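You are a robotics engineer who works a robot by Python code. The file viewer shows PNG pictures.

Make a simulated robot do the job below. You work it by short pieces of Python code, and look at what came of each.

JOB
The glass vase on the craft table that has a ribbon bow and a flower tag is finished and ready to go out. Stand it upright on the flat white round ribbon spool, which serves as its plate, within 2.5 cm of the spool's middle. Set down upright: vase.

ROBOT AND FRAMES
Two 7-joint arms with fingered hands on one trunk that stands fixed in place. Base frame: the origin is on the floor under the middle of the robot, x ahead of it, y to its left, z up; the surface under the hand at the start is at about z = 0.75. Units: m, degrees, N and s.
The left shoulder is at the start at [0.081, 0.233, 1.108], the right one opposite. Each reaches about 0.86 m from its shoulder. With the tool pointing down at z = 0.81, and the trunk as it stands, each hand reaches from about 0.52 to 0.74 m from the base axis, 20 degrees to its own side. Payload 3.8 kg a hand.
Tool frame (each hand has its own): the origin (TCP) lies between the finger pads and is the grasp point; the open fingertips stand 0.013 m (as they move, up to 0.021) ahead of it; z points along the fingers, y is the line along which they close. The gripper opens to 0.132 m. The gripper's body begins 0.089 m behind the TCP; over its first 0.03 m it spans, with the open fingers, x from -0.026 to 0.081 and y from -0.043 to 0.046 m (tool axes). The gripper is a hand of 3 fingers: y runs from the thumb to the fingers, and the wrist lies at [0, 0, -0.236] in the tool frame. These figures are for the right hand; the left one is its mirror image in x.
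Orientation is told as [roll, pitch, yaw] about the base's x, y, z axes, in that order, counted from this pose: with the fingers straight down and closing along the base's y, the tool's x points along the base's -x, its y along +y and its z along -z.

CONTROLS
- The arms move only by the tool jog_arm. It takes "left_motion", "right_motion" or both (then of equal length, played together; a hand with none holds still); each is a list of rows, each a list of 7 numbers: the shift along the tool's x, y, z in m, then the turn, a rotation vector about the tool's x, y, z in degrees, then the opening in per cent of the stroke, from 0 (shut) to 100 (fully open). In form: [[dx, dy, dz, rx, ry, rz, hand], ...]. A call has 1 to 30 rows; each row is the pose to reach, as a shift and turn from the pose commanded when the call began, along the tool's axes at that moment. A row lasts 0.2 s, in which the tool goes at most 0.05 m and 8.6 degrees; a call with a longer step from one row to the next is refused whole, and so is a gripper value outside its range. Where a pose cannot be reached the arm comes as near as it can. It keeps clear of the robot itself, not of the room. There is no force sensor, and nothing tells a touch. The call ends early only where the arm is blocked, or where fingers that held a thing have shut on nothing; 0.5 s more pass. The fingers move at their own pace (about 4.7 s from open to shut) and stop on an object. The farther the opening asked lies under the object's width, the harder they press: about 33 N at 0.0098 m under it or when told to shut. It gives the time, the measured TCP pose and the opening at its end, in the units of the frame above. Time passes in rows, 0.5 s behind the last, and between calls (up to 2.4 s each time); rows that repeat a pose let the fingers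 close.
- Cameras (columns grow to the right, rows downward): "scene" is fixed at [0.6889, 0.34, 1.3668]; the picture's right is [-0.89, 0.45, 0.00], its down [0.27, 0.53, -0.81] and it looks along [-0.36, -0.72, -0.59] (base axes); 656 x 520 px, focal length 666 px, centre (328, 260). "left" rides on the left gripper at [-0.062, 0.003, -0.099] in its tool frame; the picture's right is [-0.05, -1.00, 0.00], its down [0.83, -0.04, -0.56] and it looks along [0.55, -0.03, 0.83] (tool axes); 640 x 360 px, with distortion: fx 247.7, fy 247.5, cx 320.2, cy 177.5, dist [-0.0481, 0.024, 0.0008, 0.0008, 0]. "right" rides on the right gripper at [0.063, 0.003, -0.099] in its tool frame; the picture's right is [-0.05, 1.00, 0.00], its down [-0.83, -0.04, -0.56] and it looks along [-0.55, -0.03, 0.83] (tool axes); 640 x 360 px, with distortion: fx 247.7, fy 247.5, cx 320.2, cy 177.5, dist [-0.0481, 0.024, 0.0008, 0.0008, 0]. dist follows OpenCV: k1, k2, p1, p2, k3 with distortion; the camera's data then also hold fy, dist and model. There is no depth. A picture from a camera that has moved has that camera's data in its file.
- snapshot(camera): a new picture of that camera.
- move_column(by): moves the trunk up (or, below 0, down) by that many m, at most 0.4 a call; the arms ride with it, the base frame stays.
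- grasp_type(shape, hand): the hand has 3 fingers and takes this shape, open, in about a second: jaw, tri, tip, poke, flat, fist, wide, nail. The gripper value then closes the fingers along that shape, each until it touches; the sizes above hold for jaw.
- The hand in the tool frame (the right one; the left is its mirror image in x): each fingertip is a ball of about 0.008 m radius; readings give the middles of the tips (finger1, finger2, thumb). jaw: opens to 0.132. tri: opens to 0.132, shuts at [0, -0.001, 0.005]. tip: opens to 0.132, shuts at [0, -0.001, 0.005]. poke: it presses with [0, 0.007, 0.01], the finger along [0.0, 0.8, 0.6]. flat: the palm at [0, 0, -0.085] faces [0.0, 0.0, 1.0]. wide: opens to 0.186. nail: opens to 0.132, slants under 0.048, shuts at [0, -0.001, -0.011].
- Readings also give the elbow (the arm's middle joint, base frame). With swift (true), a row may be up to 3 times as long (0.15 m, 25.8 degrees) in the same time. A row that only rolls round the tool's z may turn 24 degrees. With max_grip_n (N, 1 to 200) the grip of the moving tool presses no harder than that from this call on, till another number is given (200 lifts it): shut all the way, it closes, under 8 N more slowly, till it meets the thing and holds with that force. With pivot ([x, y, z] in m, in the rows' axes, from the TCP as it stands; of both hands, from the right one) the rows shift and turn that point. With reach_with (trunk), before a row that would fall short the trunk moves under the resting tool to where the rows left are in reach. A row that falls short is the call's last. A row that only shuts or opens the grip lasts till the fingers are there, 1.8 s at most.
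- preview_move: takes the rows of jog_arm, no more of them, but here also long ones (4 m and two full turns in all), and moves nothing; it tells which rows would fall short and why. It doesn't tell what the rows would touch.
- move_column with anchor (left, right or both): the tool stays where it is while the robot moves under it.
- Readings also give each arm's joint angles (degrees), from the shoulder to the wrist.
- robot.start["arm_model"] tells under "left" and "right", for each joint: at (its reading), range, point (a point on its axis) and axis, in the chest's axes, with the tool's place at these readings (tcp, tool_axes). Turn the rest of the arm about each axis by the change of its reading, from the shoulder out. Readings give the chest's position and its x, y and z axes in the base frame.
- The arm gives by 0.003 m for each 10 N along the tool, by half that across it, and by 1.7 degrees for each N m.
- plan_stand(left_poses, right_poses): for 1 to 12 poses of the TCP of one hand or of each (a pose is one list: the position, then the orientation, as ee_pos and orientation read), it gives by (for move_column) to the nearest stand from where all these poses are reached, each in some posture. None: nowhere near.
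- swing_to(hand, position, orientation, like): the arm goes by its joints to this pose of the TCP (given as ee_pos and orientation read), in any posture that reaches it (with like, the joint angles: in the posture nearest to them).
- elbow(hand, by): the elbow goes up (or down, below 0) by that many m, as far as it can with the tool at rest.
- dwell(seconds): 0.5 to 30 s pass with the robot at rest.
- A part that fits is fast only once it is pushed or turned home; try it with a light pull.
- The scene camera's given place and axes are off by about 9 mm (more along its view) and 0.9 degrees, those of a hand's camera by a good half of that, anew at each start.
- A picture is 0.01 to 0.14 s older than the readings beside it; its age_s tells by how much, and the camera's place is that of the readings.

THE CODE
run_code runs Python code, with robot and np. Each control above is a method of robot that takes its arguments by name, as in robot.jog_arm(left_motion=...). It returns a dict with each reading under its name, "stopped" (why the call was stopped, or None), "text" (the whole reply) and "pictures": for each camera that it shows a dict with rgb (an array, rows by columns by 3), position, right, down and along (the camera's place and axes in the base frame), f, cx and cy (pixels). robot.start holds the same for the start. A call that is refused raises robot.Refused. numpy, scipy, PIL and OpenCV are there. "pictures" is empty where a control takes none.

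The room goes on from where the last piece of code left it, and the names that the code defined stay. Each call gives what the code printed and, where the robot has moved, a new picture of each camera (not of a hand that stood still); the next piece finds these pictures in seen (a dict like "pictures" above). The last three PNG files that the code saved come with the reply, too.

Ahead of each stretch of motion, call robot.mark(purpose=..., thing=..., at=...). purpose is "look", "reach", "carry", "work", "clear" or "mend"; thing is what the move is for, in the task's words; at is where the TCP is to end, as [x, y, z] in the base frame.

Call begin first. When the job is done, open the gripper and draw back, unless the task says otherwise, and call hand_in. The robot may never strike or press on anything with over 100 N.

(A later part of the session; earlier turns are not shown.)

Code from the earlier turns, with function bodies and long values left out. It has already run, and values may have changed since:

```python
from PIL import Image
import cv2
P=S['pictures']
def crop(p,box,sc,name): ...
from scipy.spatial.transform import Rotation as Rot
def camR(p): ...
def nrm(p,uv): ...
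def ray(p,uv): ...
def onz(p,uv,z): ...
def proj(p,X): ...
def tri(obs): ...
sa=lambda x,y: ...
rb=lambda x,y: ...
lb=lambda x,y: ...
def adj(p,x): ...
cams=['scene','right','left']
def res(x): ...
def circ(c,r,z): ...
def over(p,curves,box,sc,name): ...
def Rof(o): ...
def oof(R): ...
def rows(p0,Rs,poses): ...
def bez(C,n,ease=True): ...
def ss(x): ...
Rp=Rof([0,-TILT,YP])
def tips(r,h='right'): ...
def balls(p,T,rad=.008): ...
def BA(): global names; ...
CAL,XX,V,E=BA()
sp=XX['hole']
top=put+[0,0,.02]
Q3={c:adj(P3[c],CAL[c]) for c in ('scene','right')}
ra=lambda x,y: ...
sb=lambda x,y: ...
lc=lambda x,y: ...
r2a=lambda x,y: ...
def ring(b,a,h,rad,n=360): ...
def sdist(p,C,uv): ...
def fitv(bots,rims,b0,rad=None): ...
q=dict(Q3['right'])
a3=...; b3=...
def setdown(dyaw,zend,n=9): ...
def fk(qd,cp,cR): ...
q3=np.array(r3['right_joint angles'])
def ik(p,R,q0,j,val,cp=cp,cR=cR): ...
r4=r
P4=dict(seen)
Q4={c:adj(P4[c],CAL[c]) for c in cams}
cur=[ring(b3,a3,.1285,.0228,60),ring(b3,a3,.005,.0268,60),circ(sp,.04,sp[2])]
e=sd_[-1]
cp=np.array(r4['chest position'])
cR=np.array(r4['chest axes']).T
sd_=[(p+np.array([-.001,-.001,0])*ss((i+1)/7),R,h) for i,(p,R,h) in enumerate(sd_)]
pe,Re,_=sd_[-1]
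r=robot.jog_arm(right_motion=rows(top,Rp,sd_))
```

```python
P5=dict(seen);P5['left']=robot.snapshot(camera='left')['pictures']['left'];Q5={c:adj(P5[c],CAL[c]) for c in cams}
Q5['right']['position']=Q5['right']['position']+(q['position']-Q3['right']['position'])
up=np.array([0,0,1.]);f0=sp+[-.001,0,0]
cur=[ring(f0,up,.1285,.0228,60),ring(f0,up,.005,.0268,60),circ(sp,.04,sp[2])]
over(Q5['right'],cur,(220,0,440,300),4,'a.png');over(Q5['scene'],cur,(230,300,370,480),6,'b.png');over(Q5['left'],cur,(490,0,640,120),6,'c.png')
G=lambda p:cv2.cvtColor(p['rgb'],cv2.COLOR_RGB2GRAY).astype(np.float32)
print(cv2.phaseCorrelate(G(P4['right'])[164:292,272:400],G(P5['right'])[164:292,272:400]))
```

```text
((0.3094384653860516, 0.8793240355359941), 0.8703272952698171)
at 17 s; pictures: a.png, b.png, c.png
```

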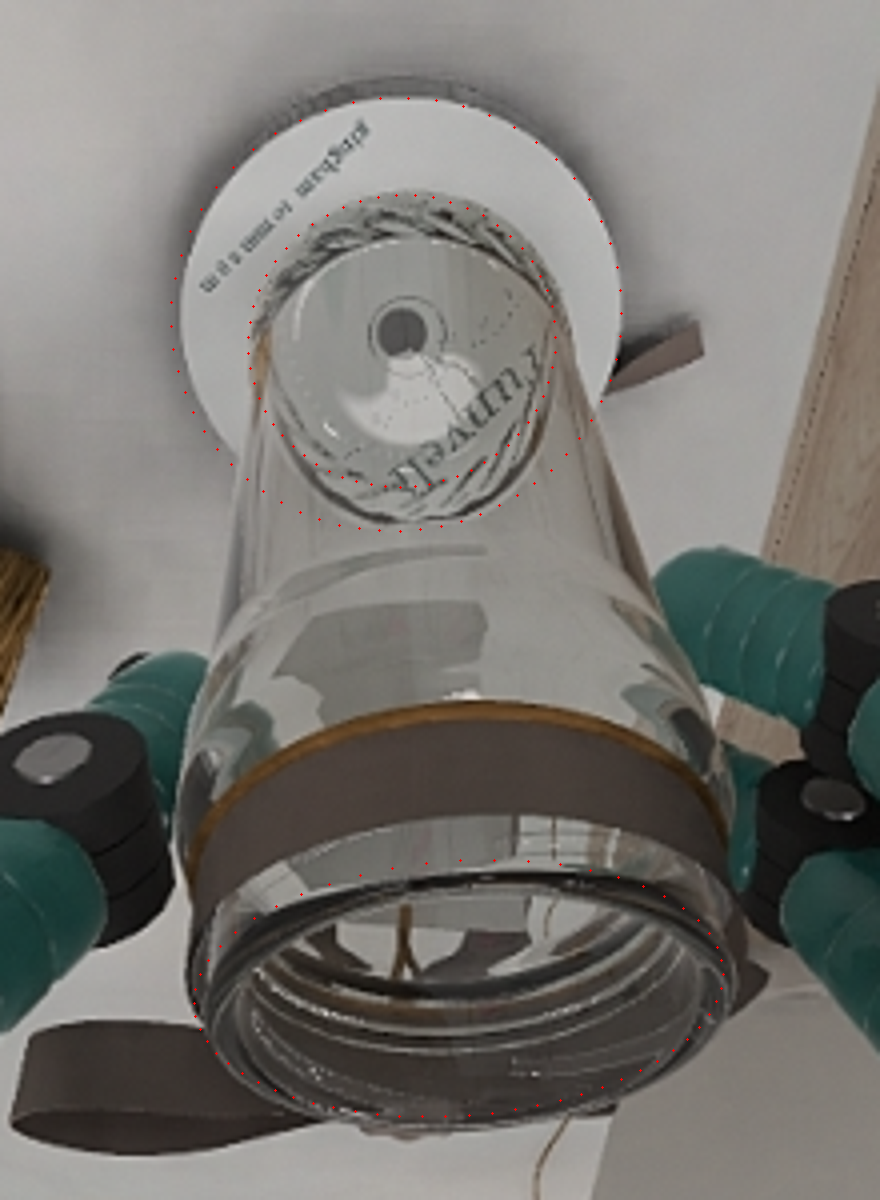

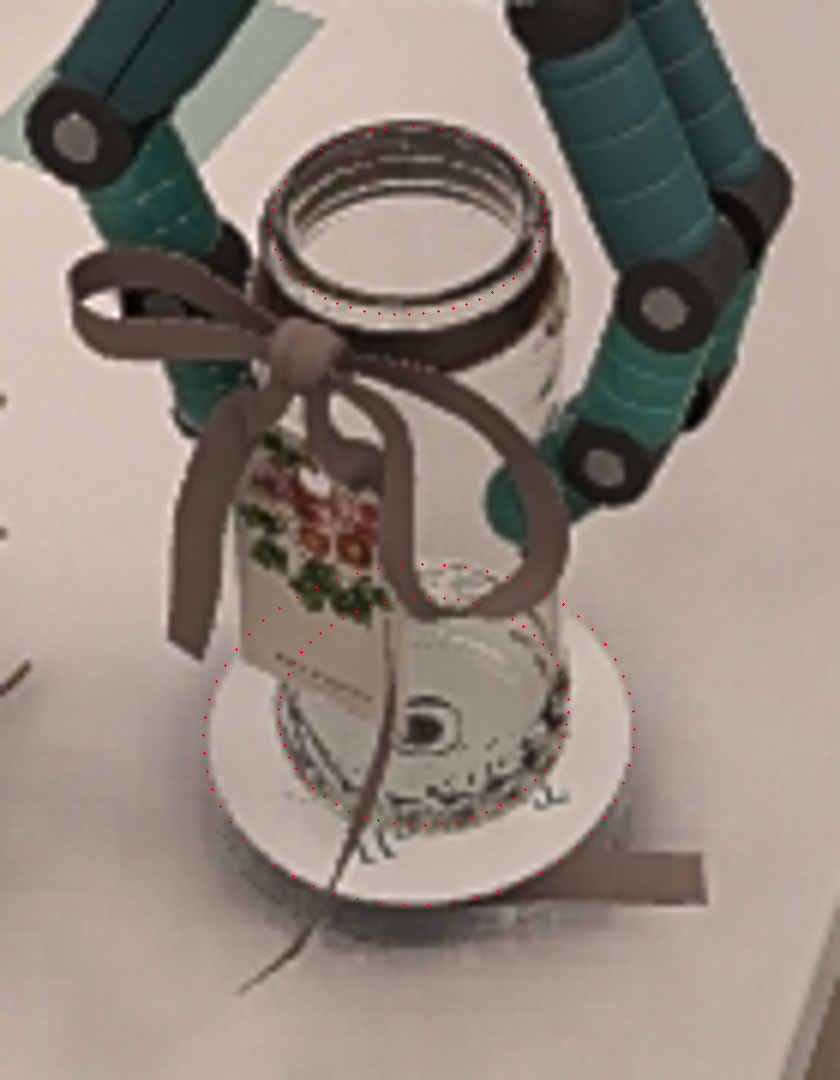

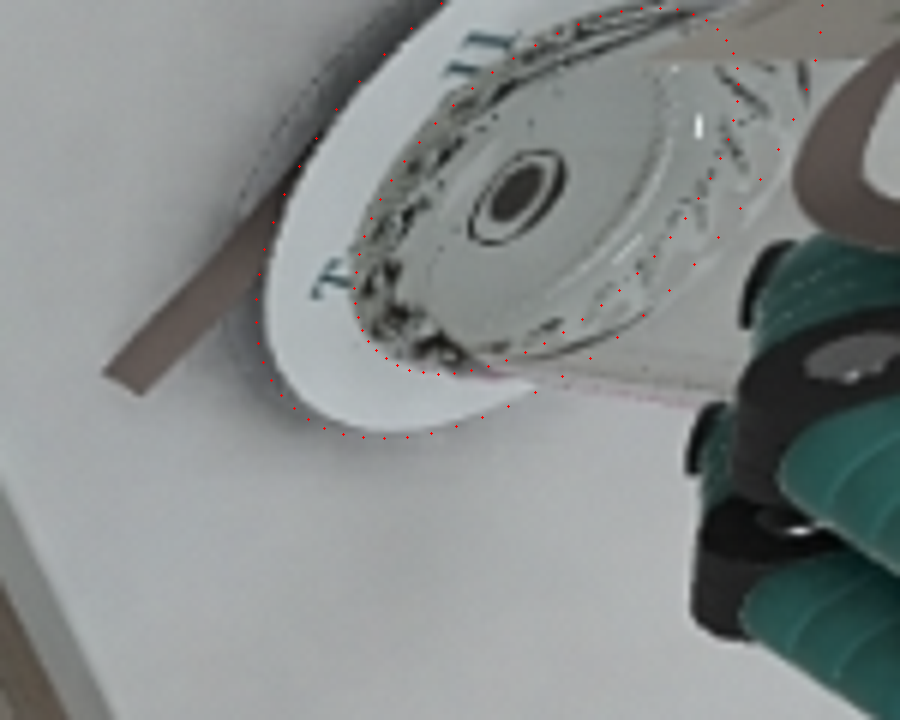

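```python
end=pe+np.array([-.055,-.055,.15])
B,s=bez([pe,end],9)
D=Rot.from_matrix(Rp@Re.T).as_rotvec()
out=[(pe,Re,70)]+[(b,Rot.from_rotvec(D*k*.5).as_matrix()@Re,70+30*k) for b,k in zip(B,s)]
t=robot.preview_move(right_motion=rows(pe,Re,out))['text'];print(t)
if t.startswith('every row'):
    robot.mark(purpose="clear",thing="glass vase on the white ribbon spool",at=end.tolist())
    r=robot.jog_arm(right_motion=rows(pe,Re,out));print(r['text']);r6=r
```

```text
every row is in reach
right fingertips at the last pose, as now bent (base frame): [[0.402, -0.162, 0.994], [0.422, -0.149, 1.001], [0.456, -0.2, 0.997]]
time: 20.8
left_ee_pos: [0.4203, 0.1402, 0.9636]
left_orientation: [0.1, 0.2, 0.0]
left_opening: 0.1321
left_shape: jaw
left_fingertips: [[-0.0115, 0.074, 0.0059], [0.0117, 0.074, 0.0047], [0.0009, -0.0749, 0.0049]]
left_joint angles: [113.1, 61.7, -42.4, 116.4, -71.1, 115.3, -4.2]
left_elbow: [0.371, 0.4026, 1.0654]
right_ee_pos: [0.4315, -0.1764, 1.0017]
right_orientation: [0.8, -17.3, 44.8]
right_opening: 0.1318
right_shape: jaw
right_fingertips: [[0.0115, 0.0736, 0.0059], [-0.011, 0.0755, 0.0054], [0.0001, -0.0752, 0.0043]]
right_joint angles: [-21.9, 129.6, 84.1, 115.1, -60.4, 80.2, 107.2]
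right_elbow: [0.2258, -0.4773, 1.1727]
right joints allow a turn about the tool's z of: [70.0, -280.0]
trunk travel left (down, up): [-0.324, 0.157]
chest position: [0.0519, 0.0003, 1.0246]
chest axes: [[0.8572, 0.0, -0.515], [0.0, 1.0, 0.0], [0.515, 0.0, 0.8572]]
at 21 s; pictures: scene, right
```

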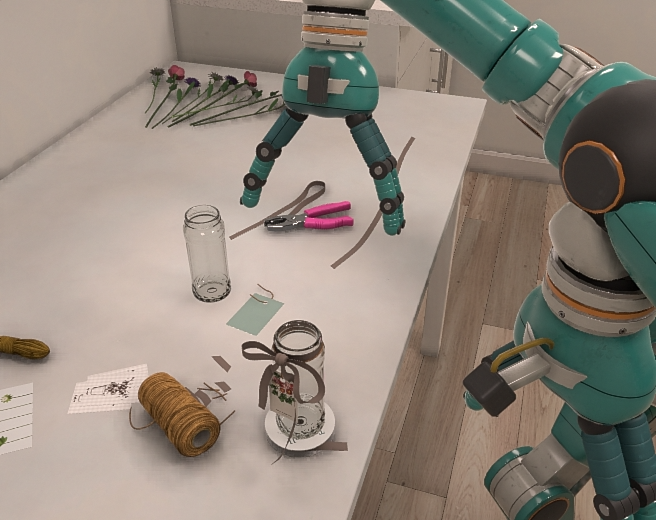

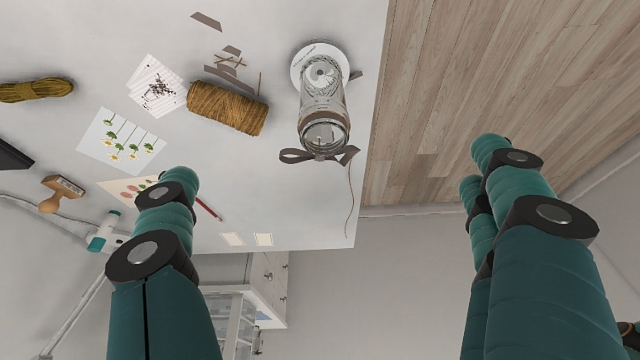

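```python
P6=dict(seen);Q6={c:adj(P6[c],CAL[c]) for c in ('scene','right')}
cur=[ring(sp,up,.1285,.0228,60),ring(sp,up,.005,.0268,60),circ(sp,.04,sp[2])]
over(Q6['scene'],cur,(230,300,370,480),5,'a.png');over(Q6['right'],cur,(260,25,380,175),6,'b.png')
Image.fromarray(((P['scene']['rgb'].astype(float)+P6['scene']['rgb'])/2).astype(np.uint8)).resize((984,780)).save('c.png')
```

```text
at 21 s; pictures: a.png, b.png, c.png
```

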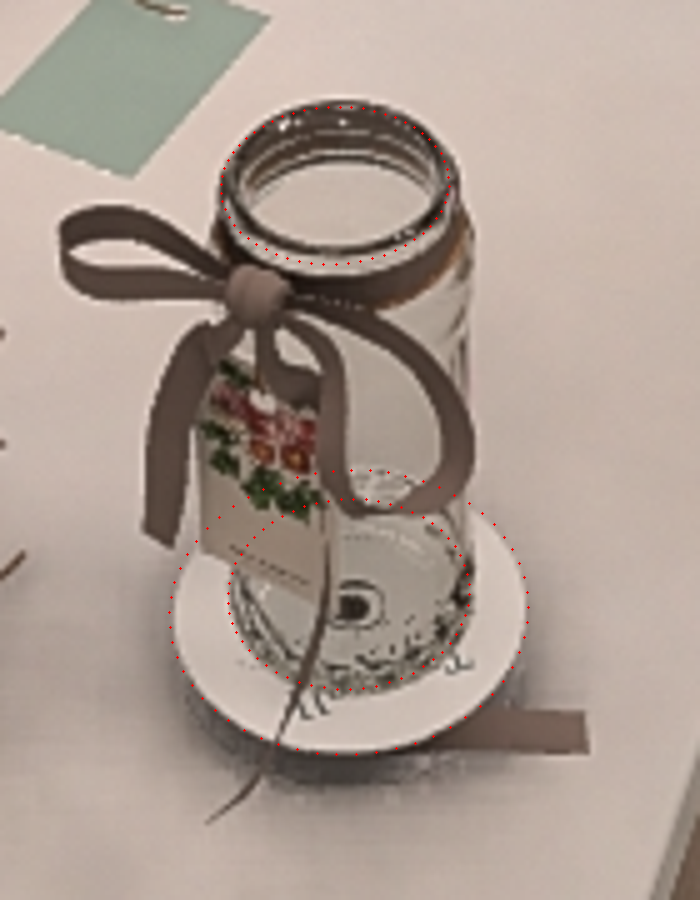

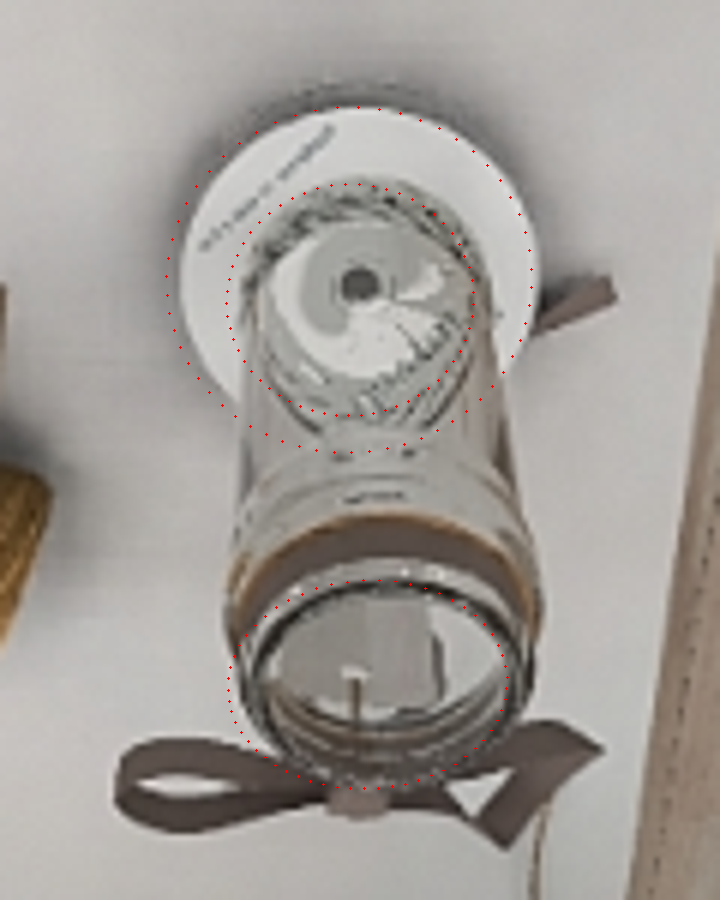

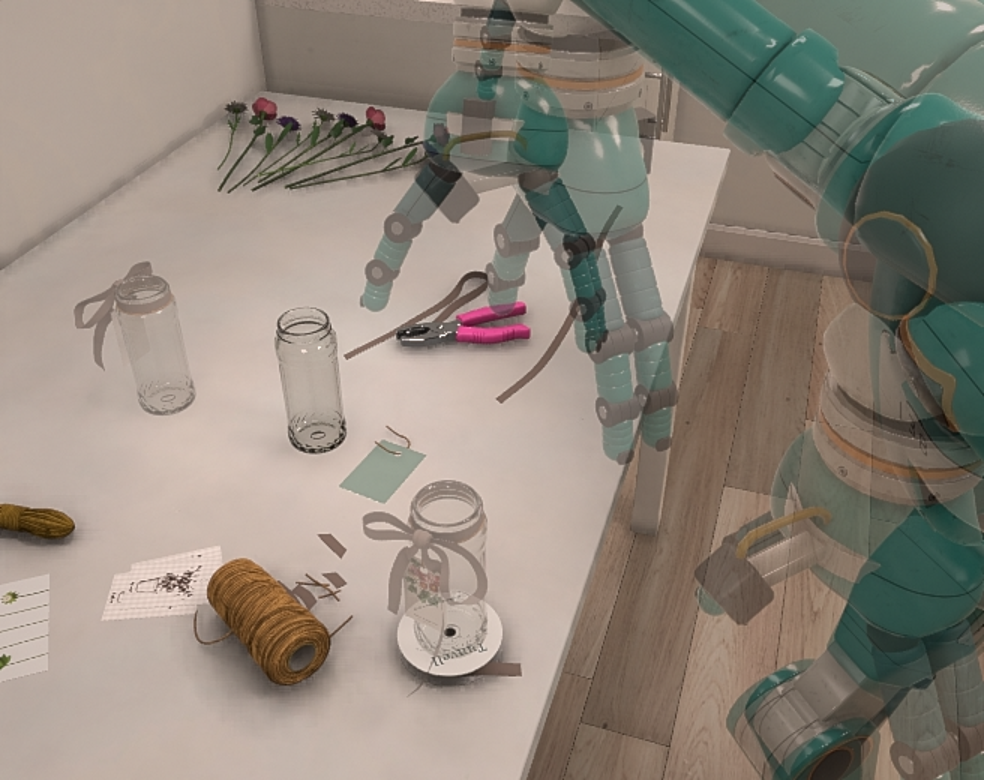

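Request:
hand_in()

```text
Handed in.
```

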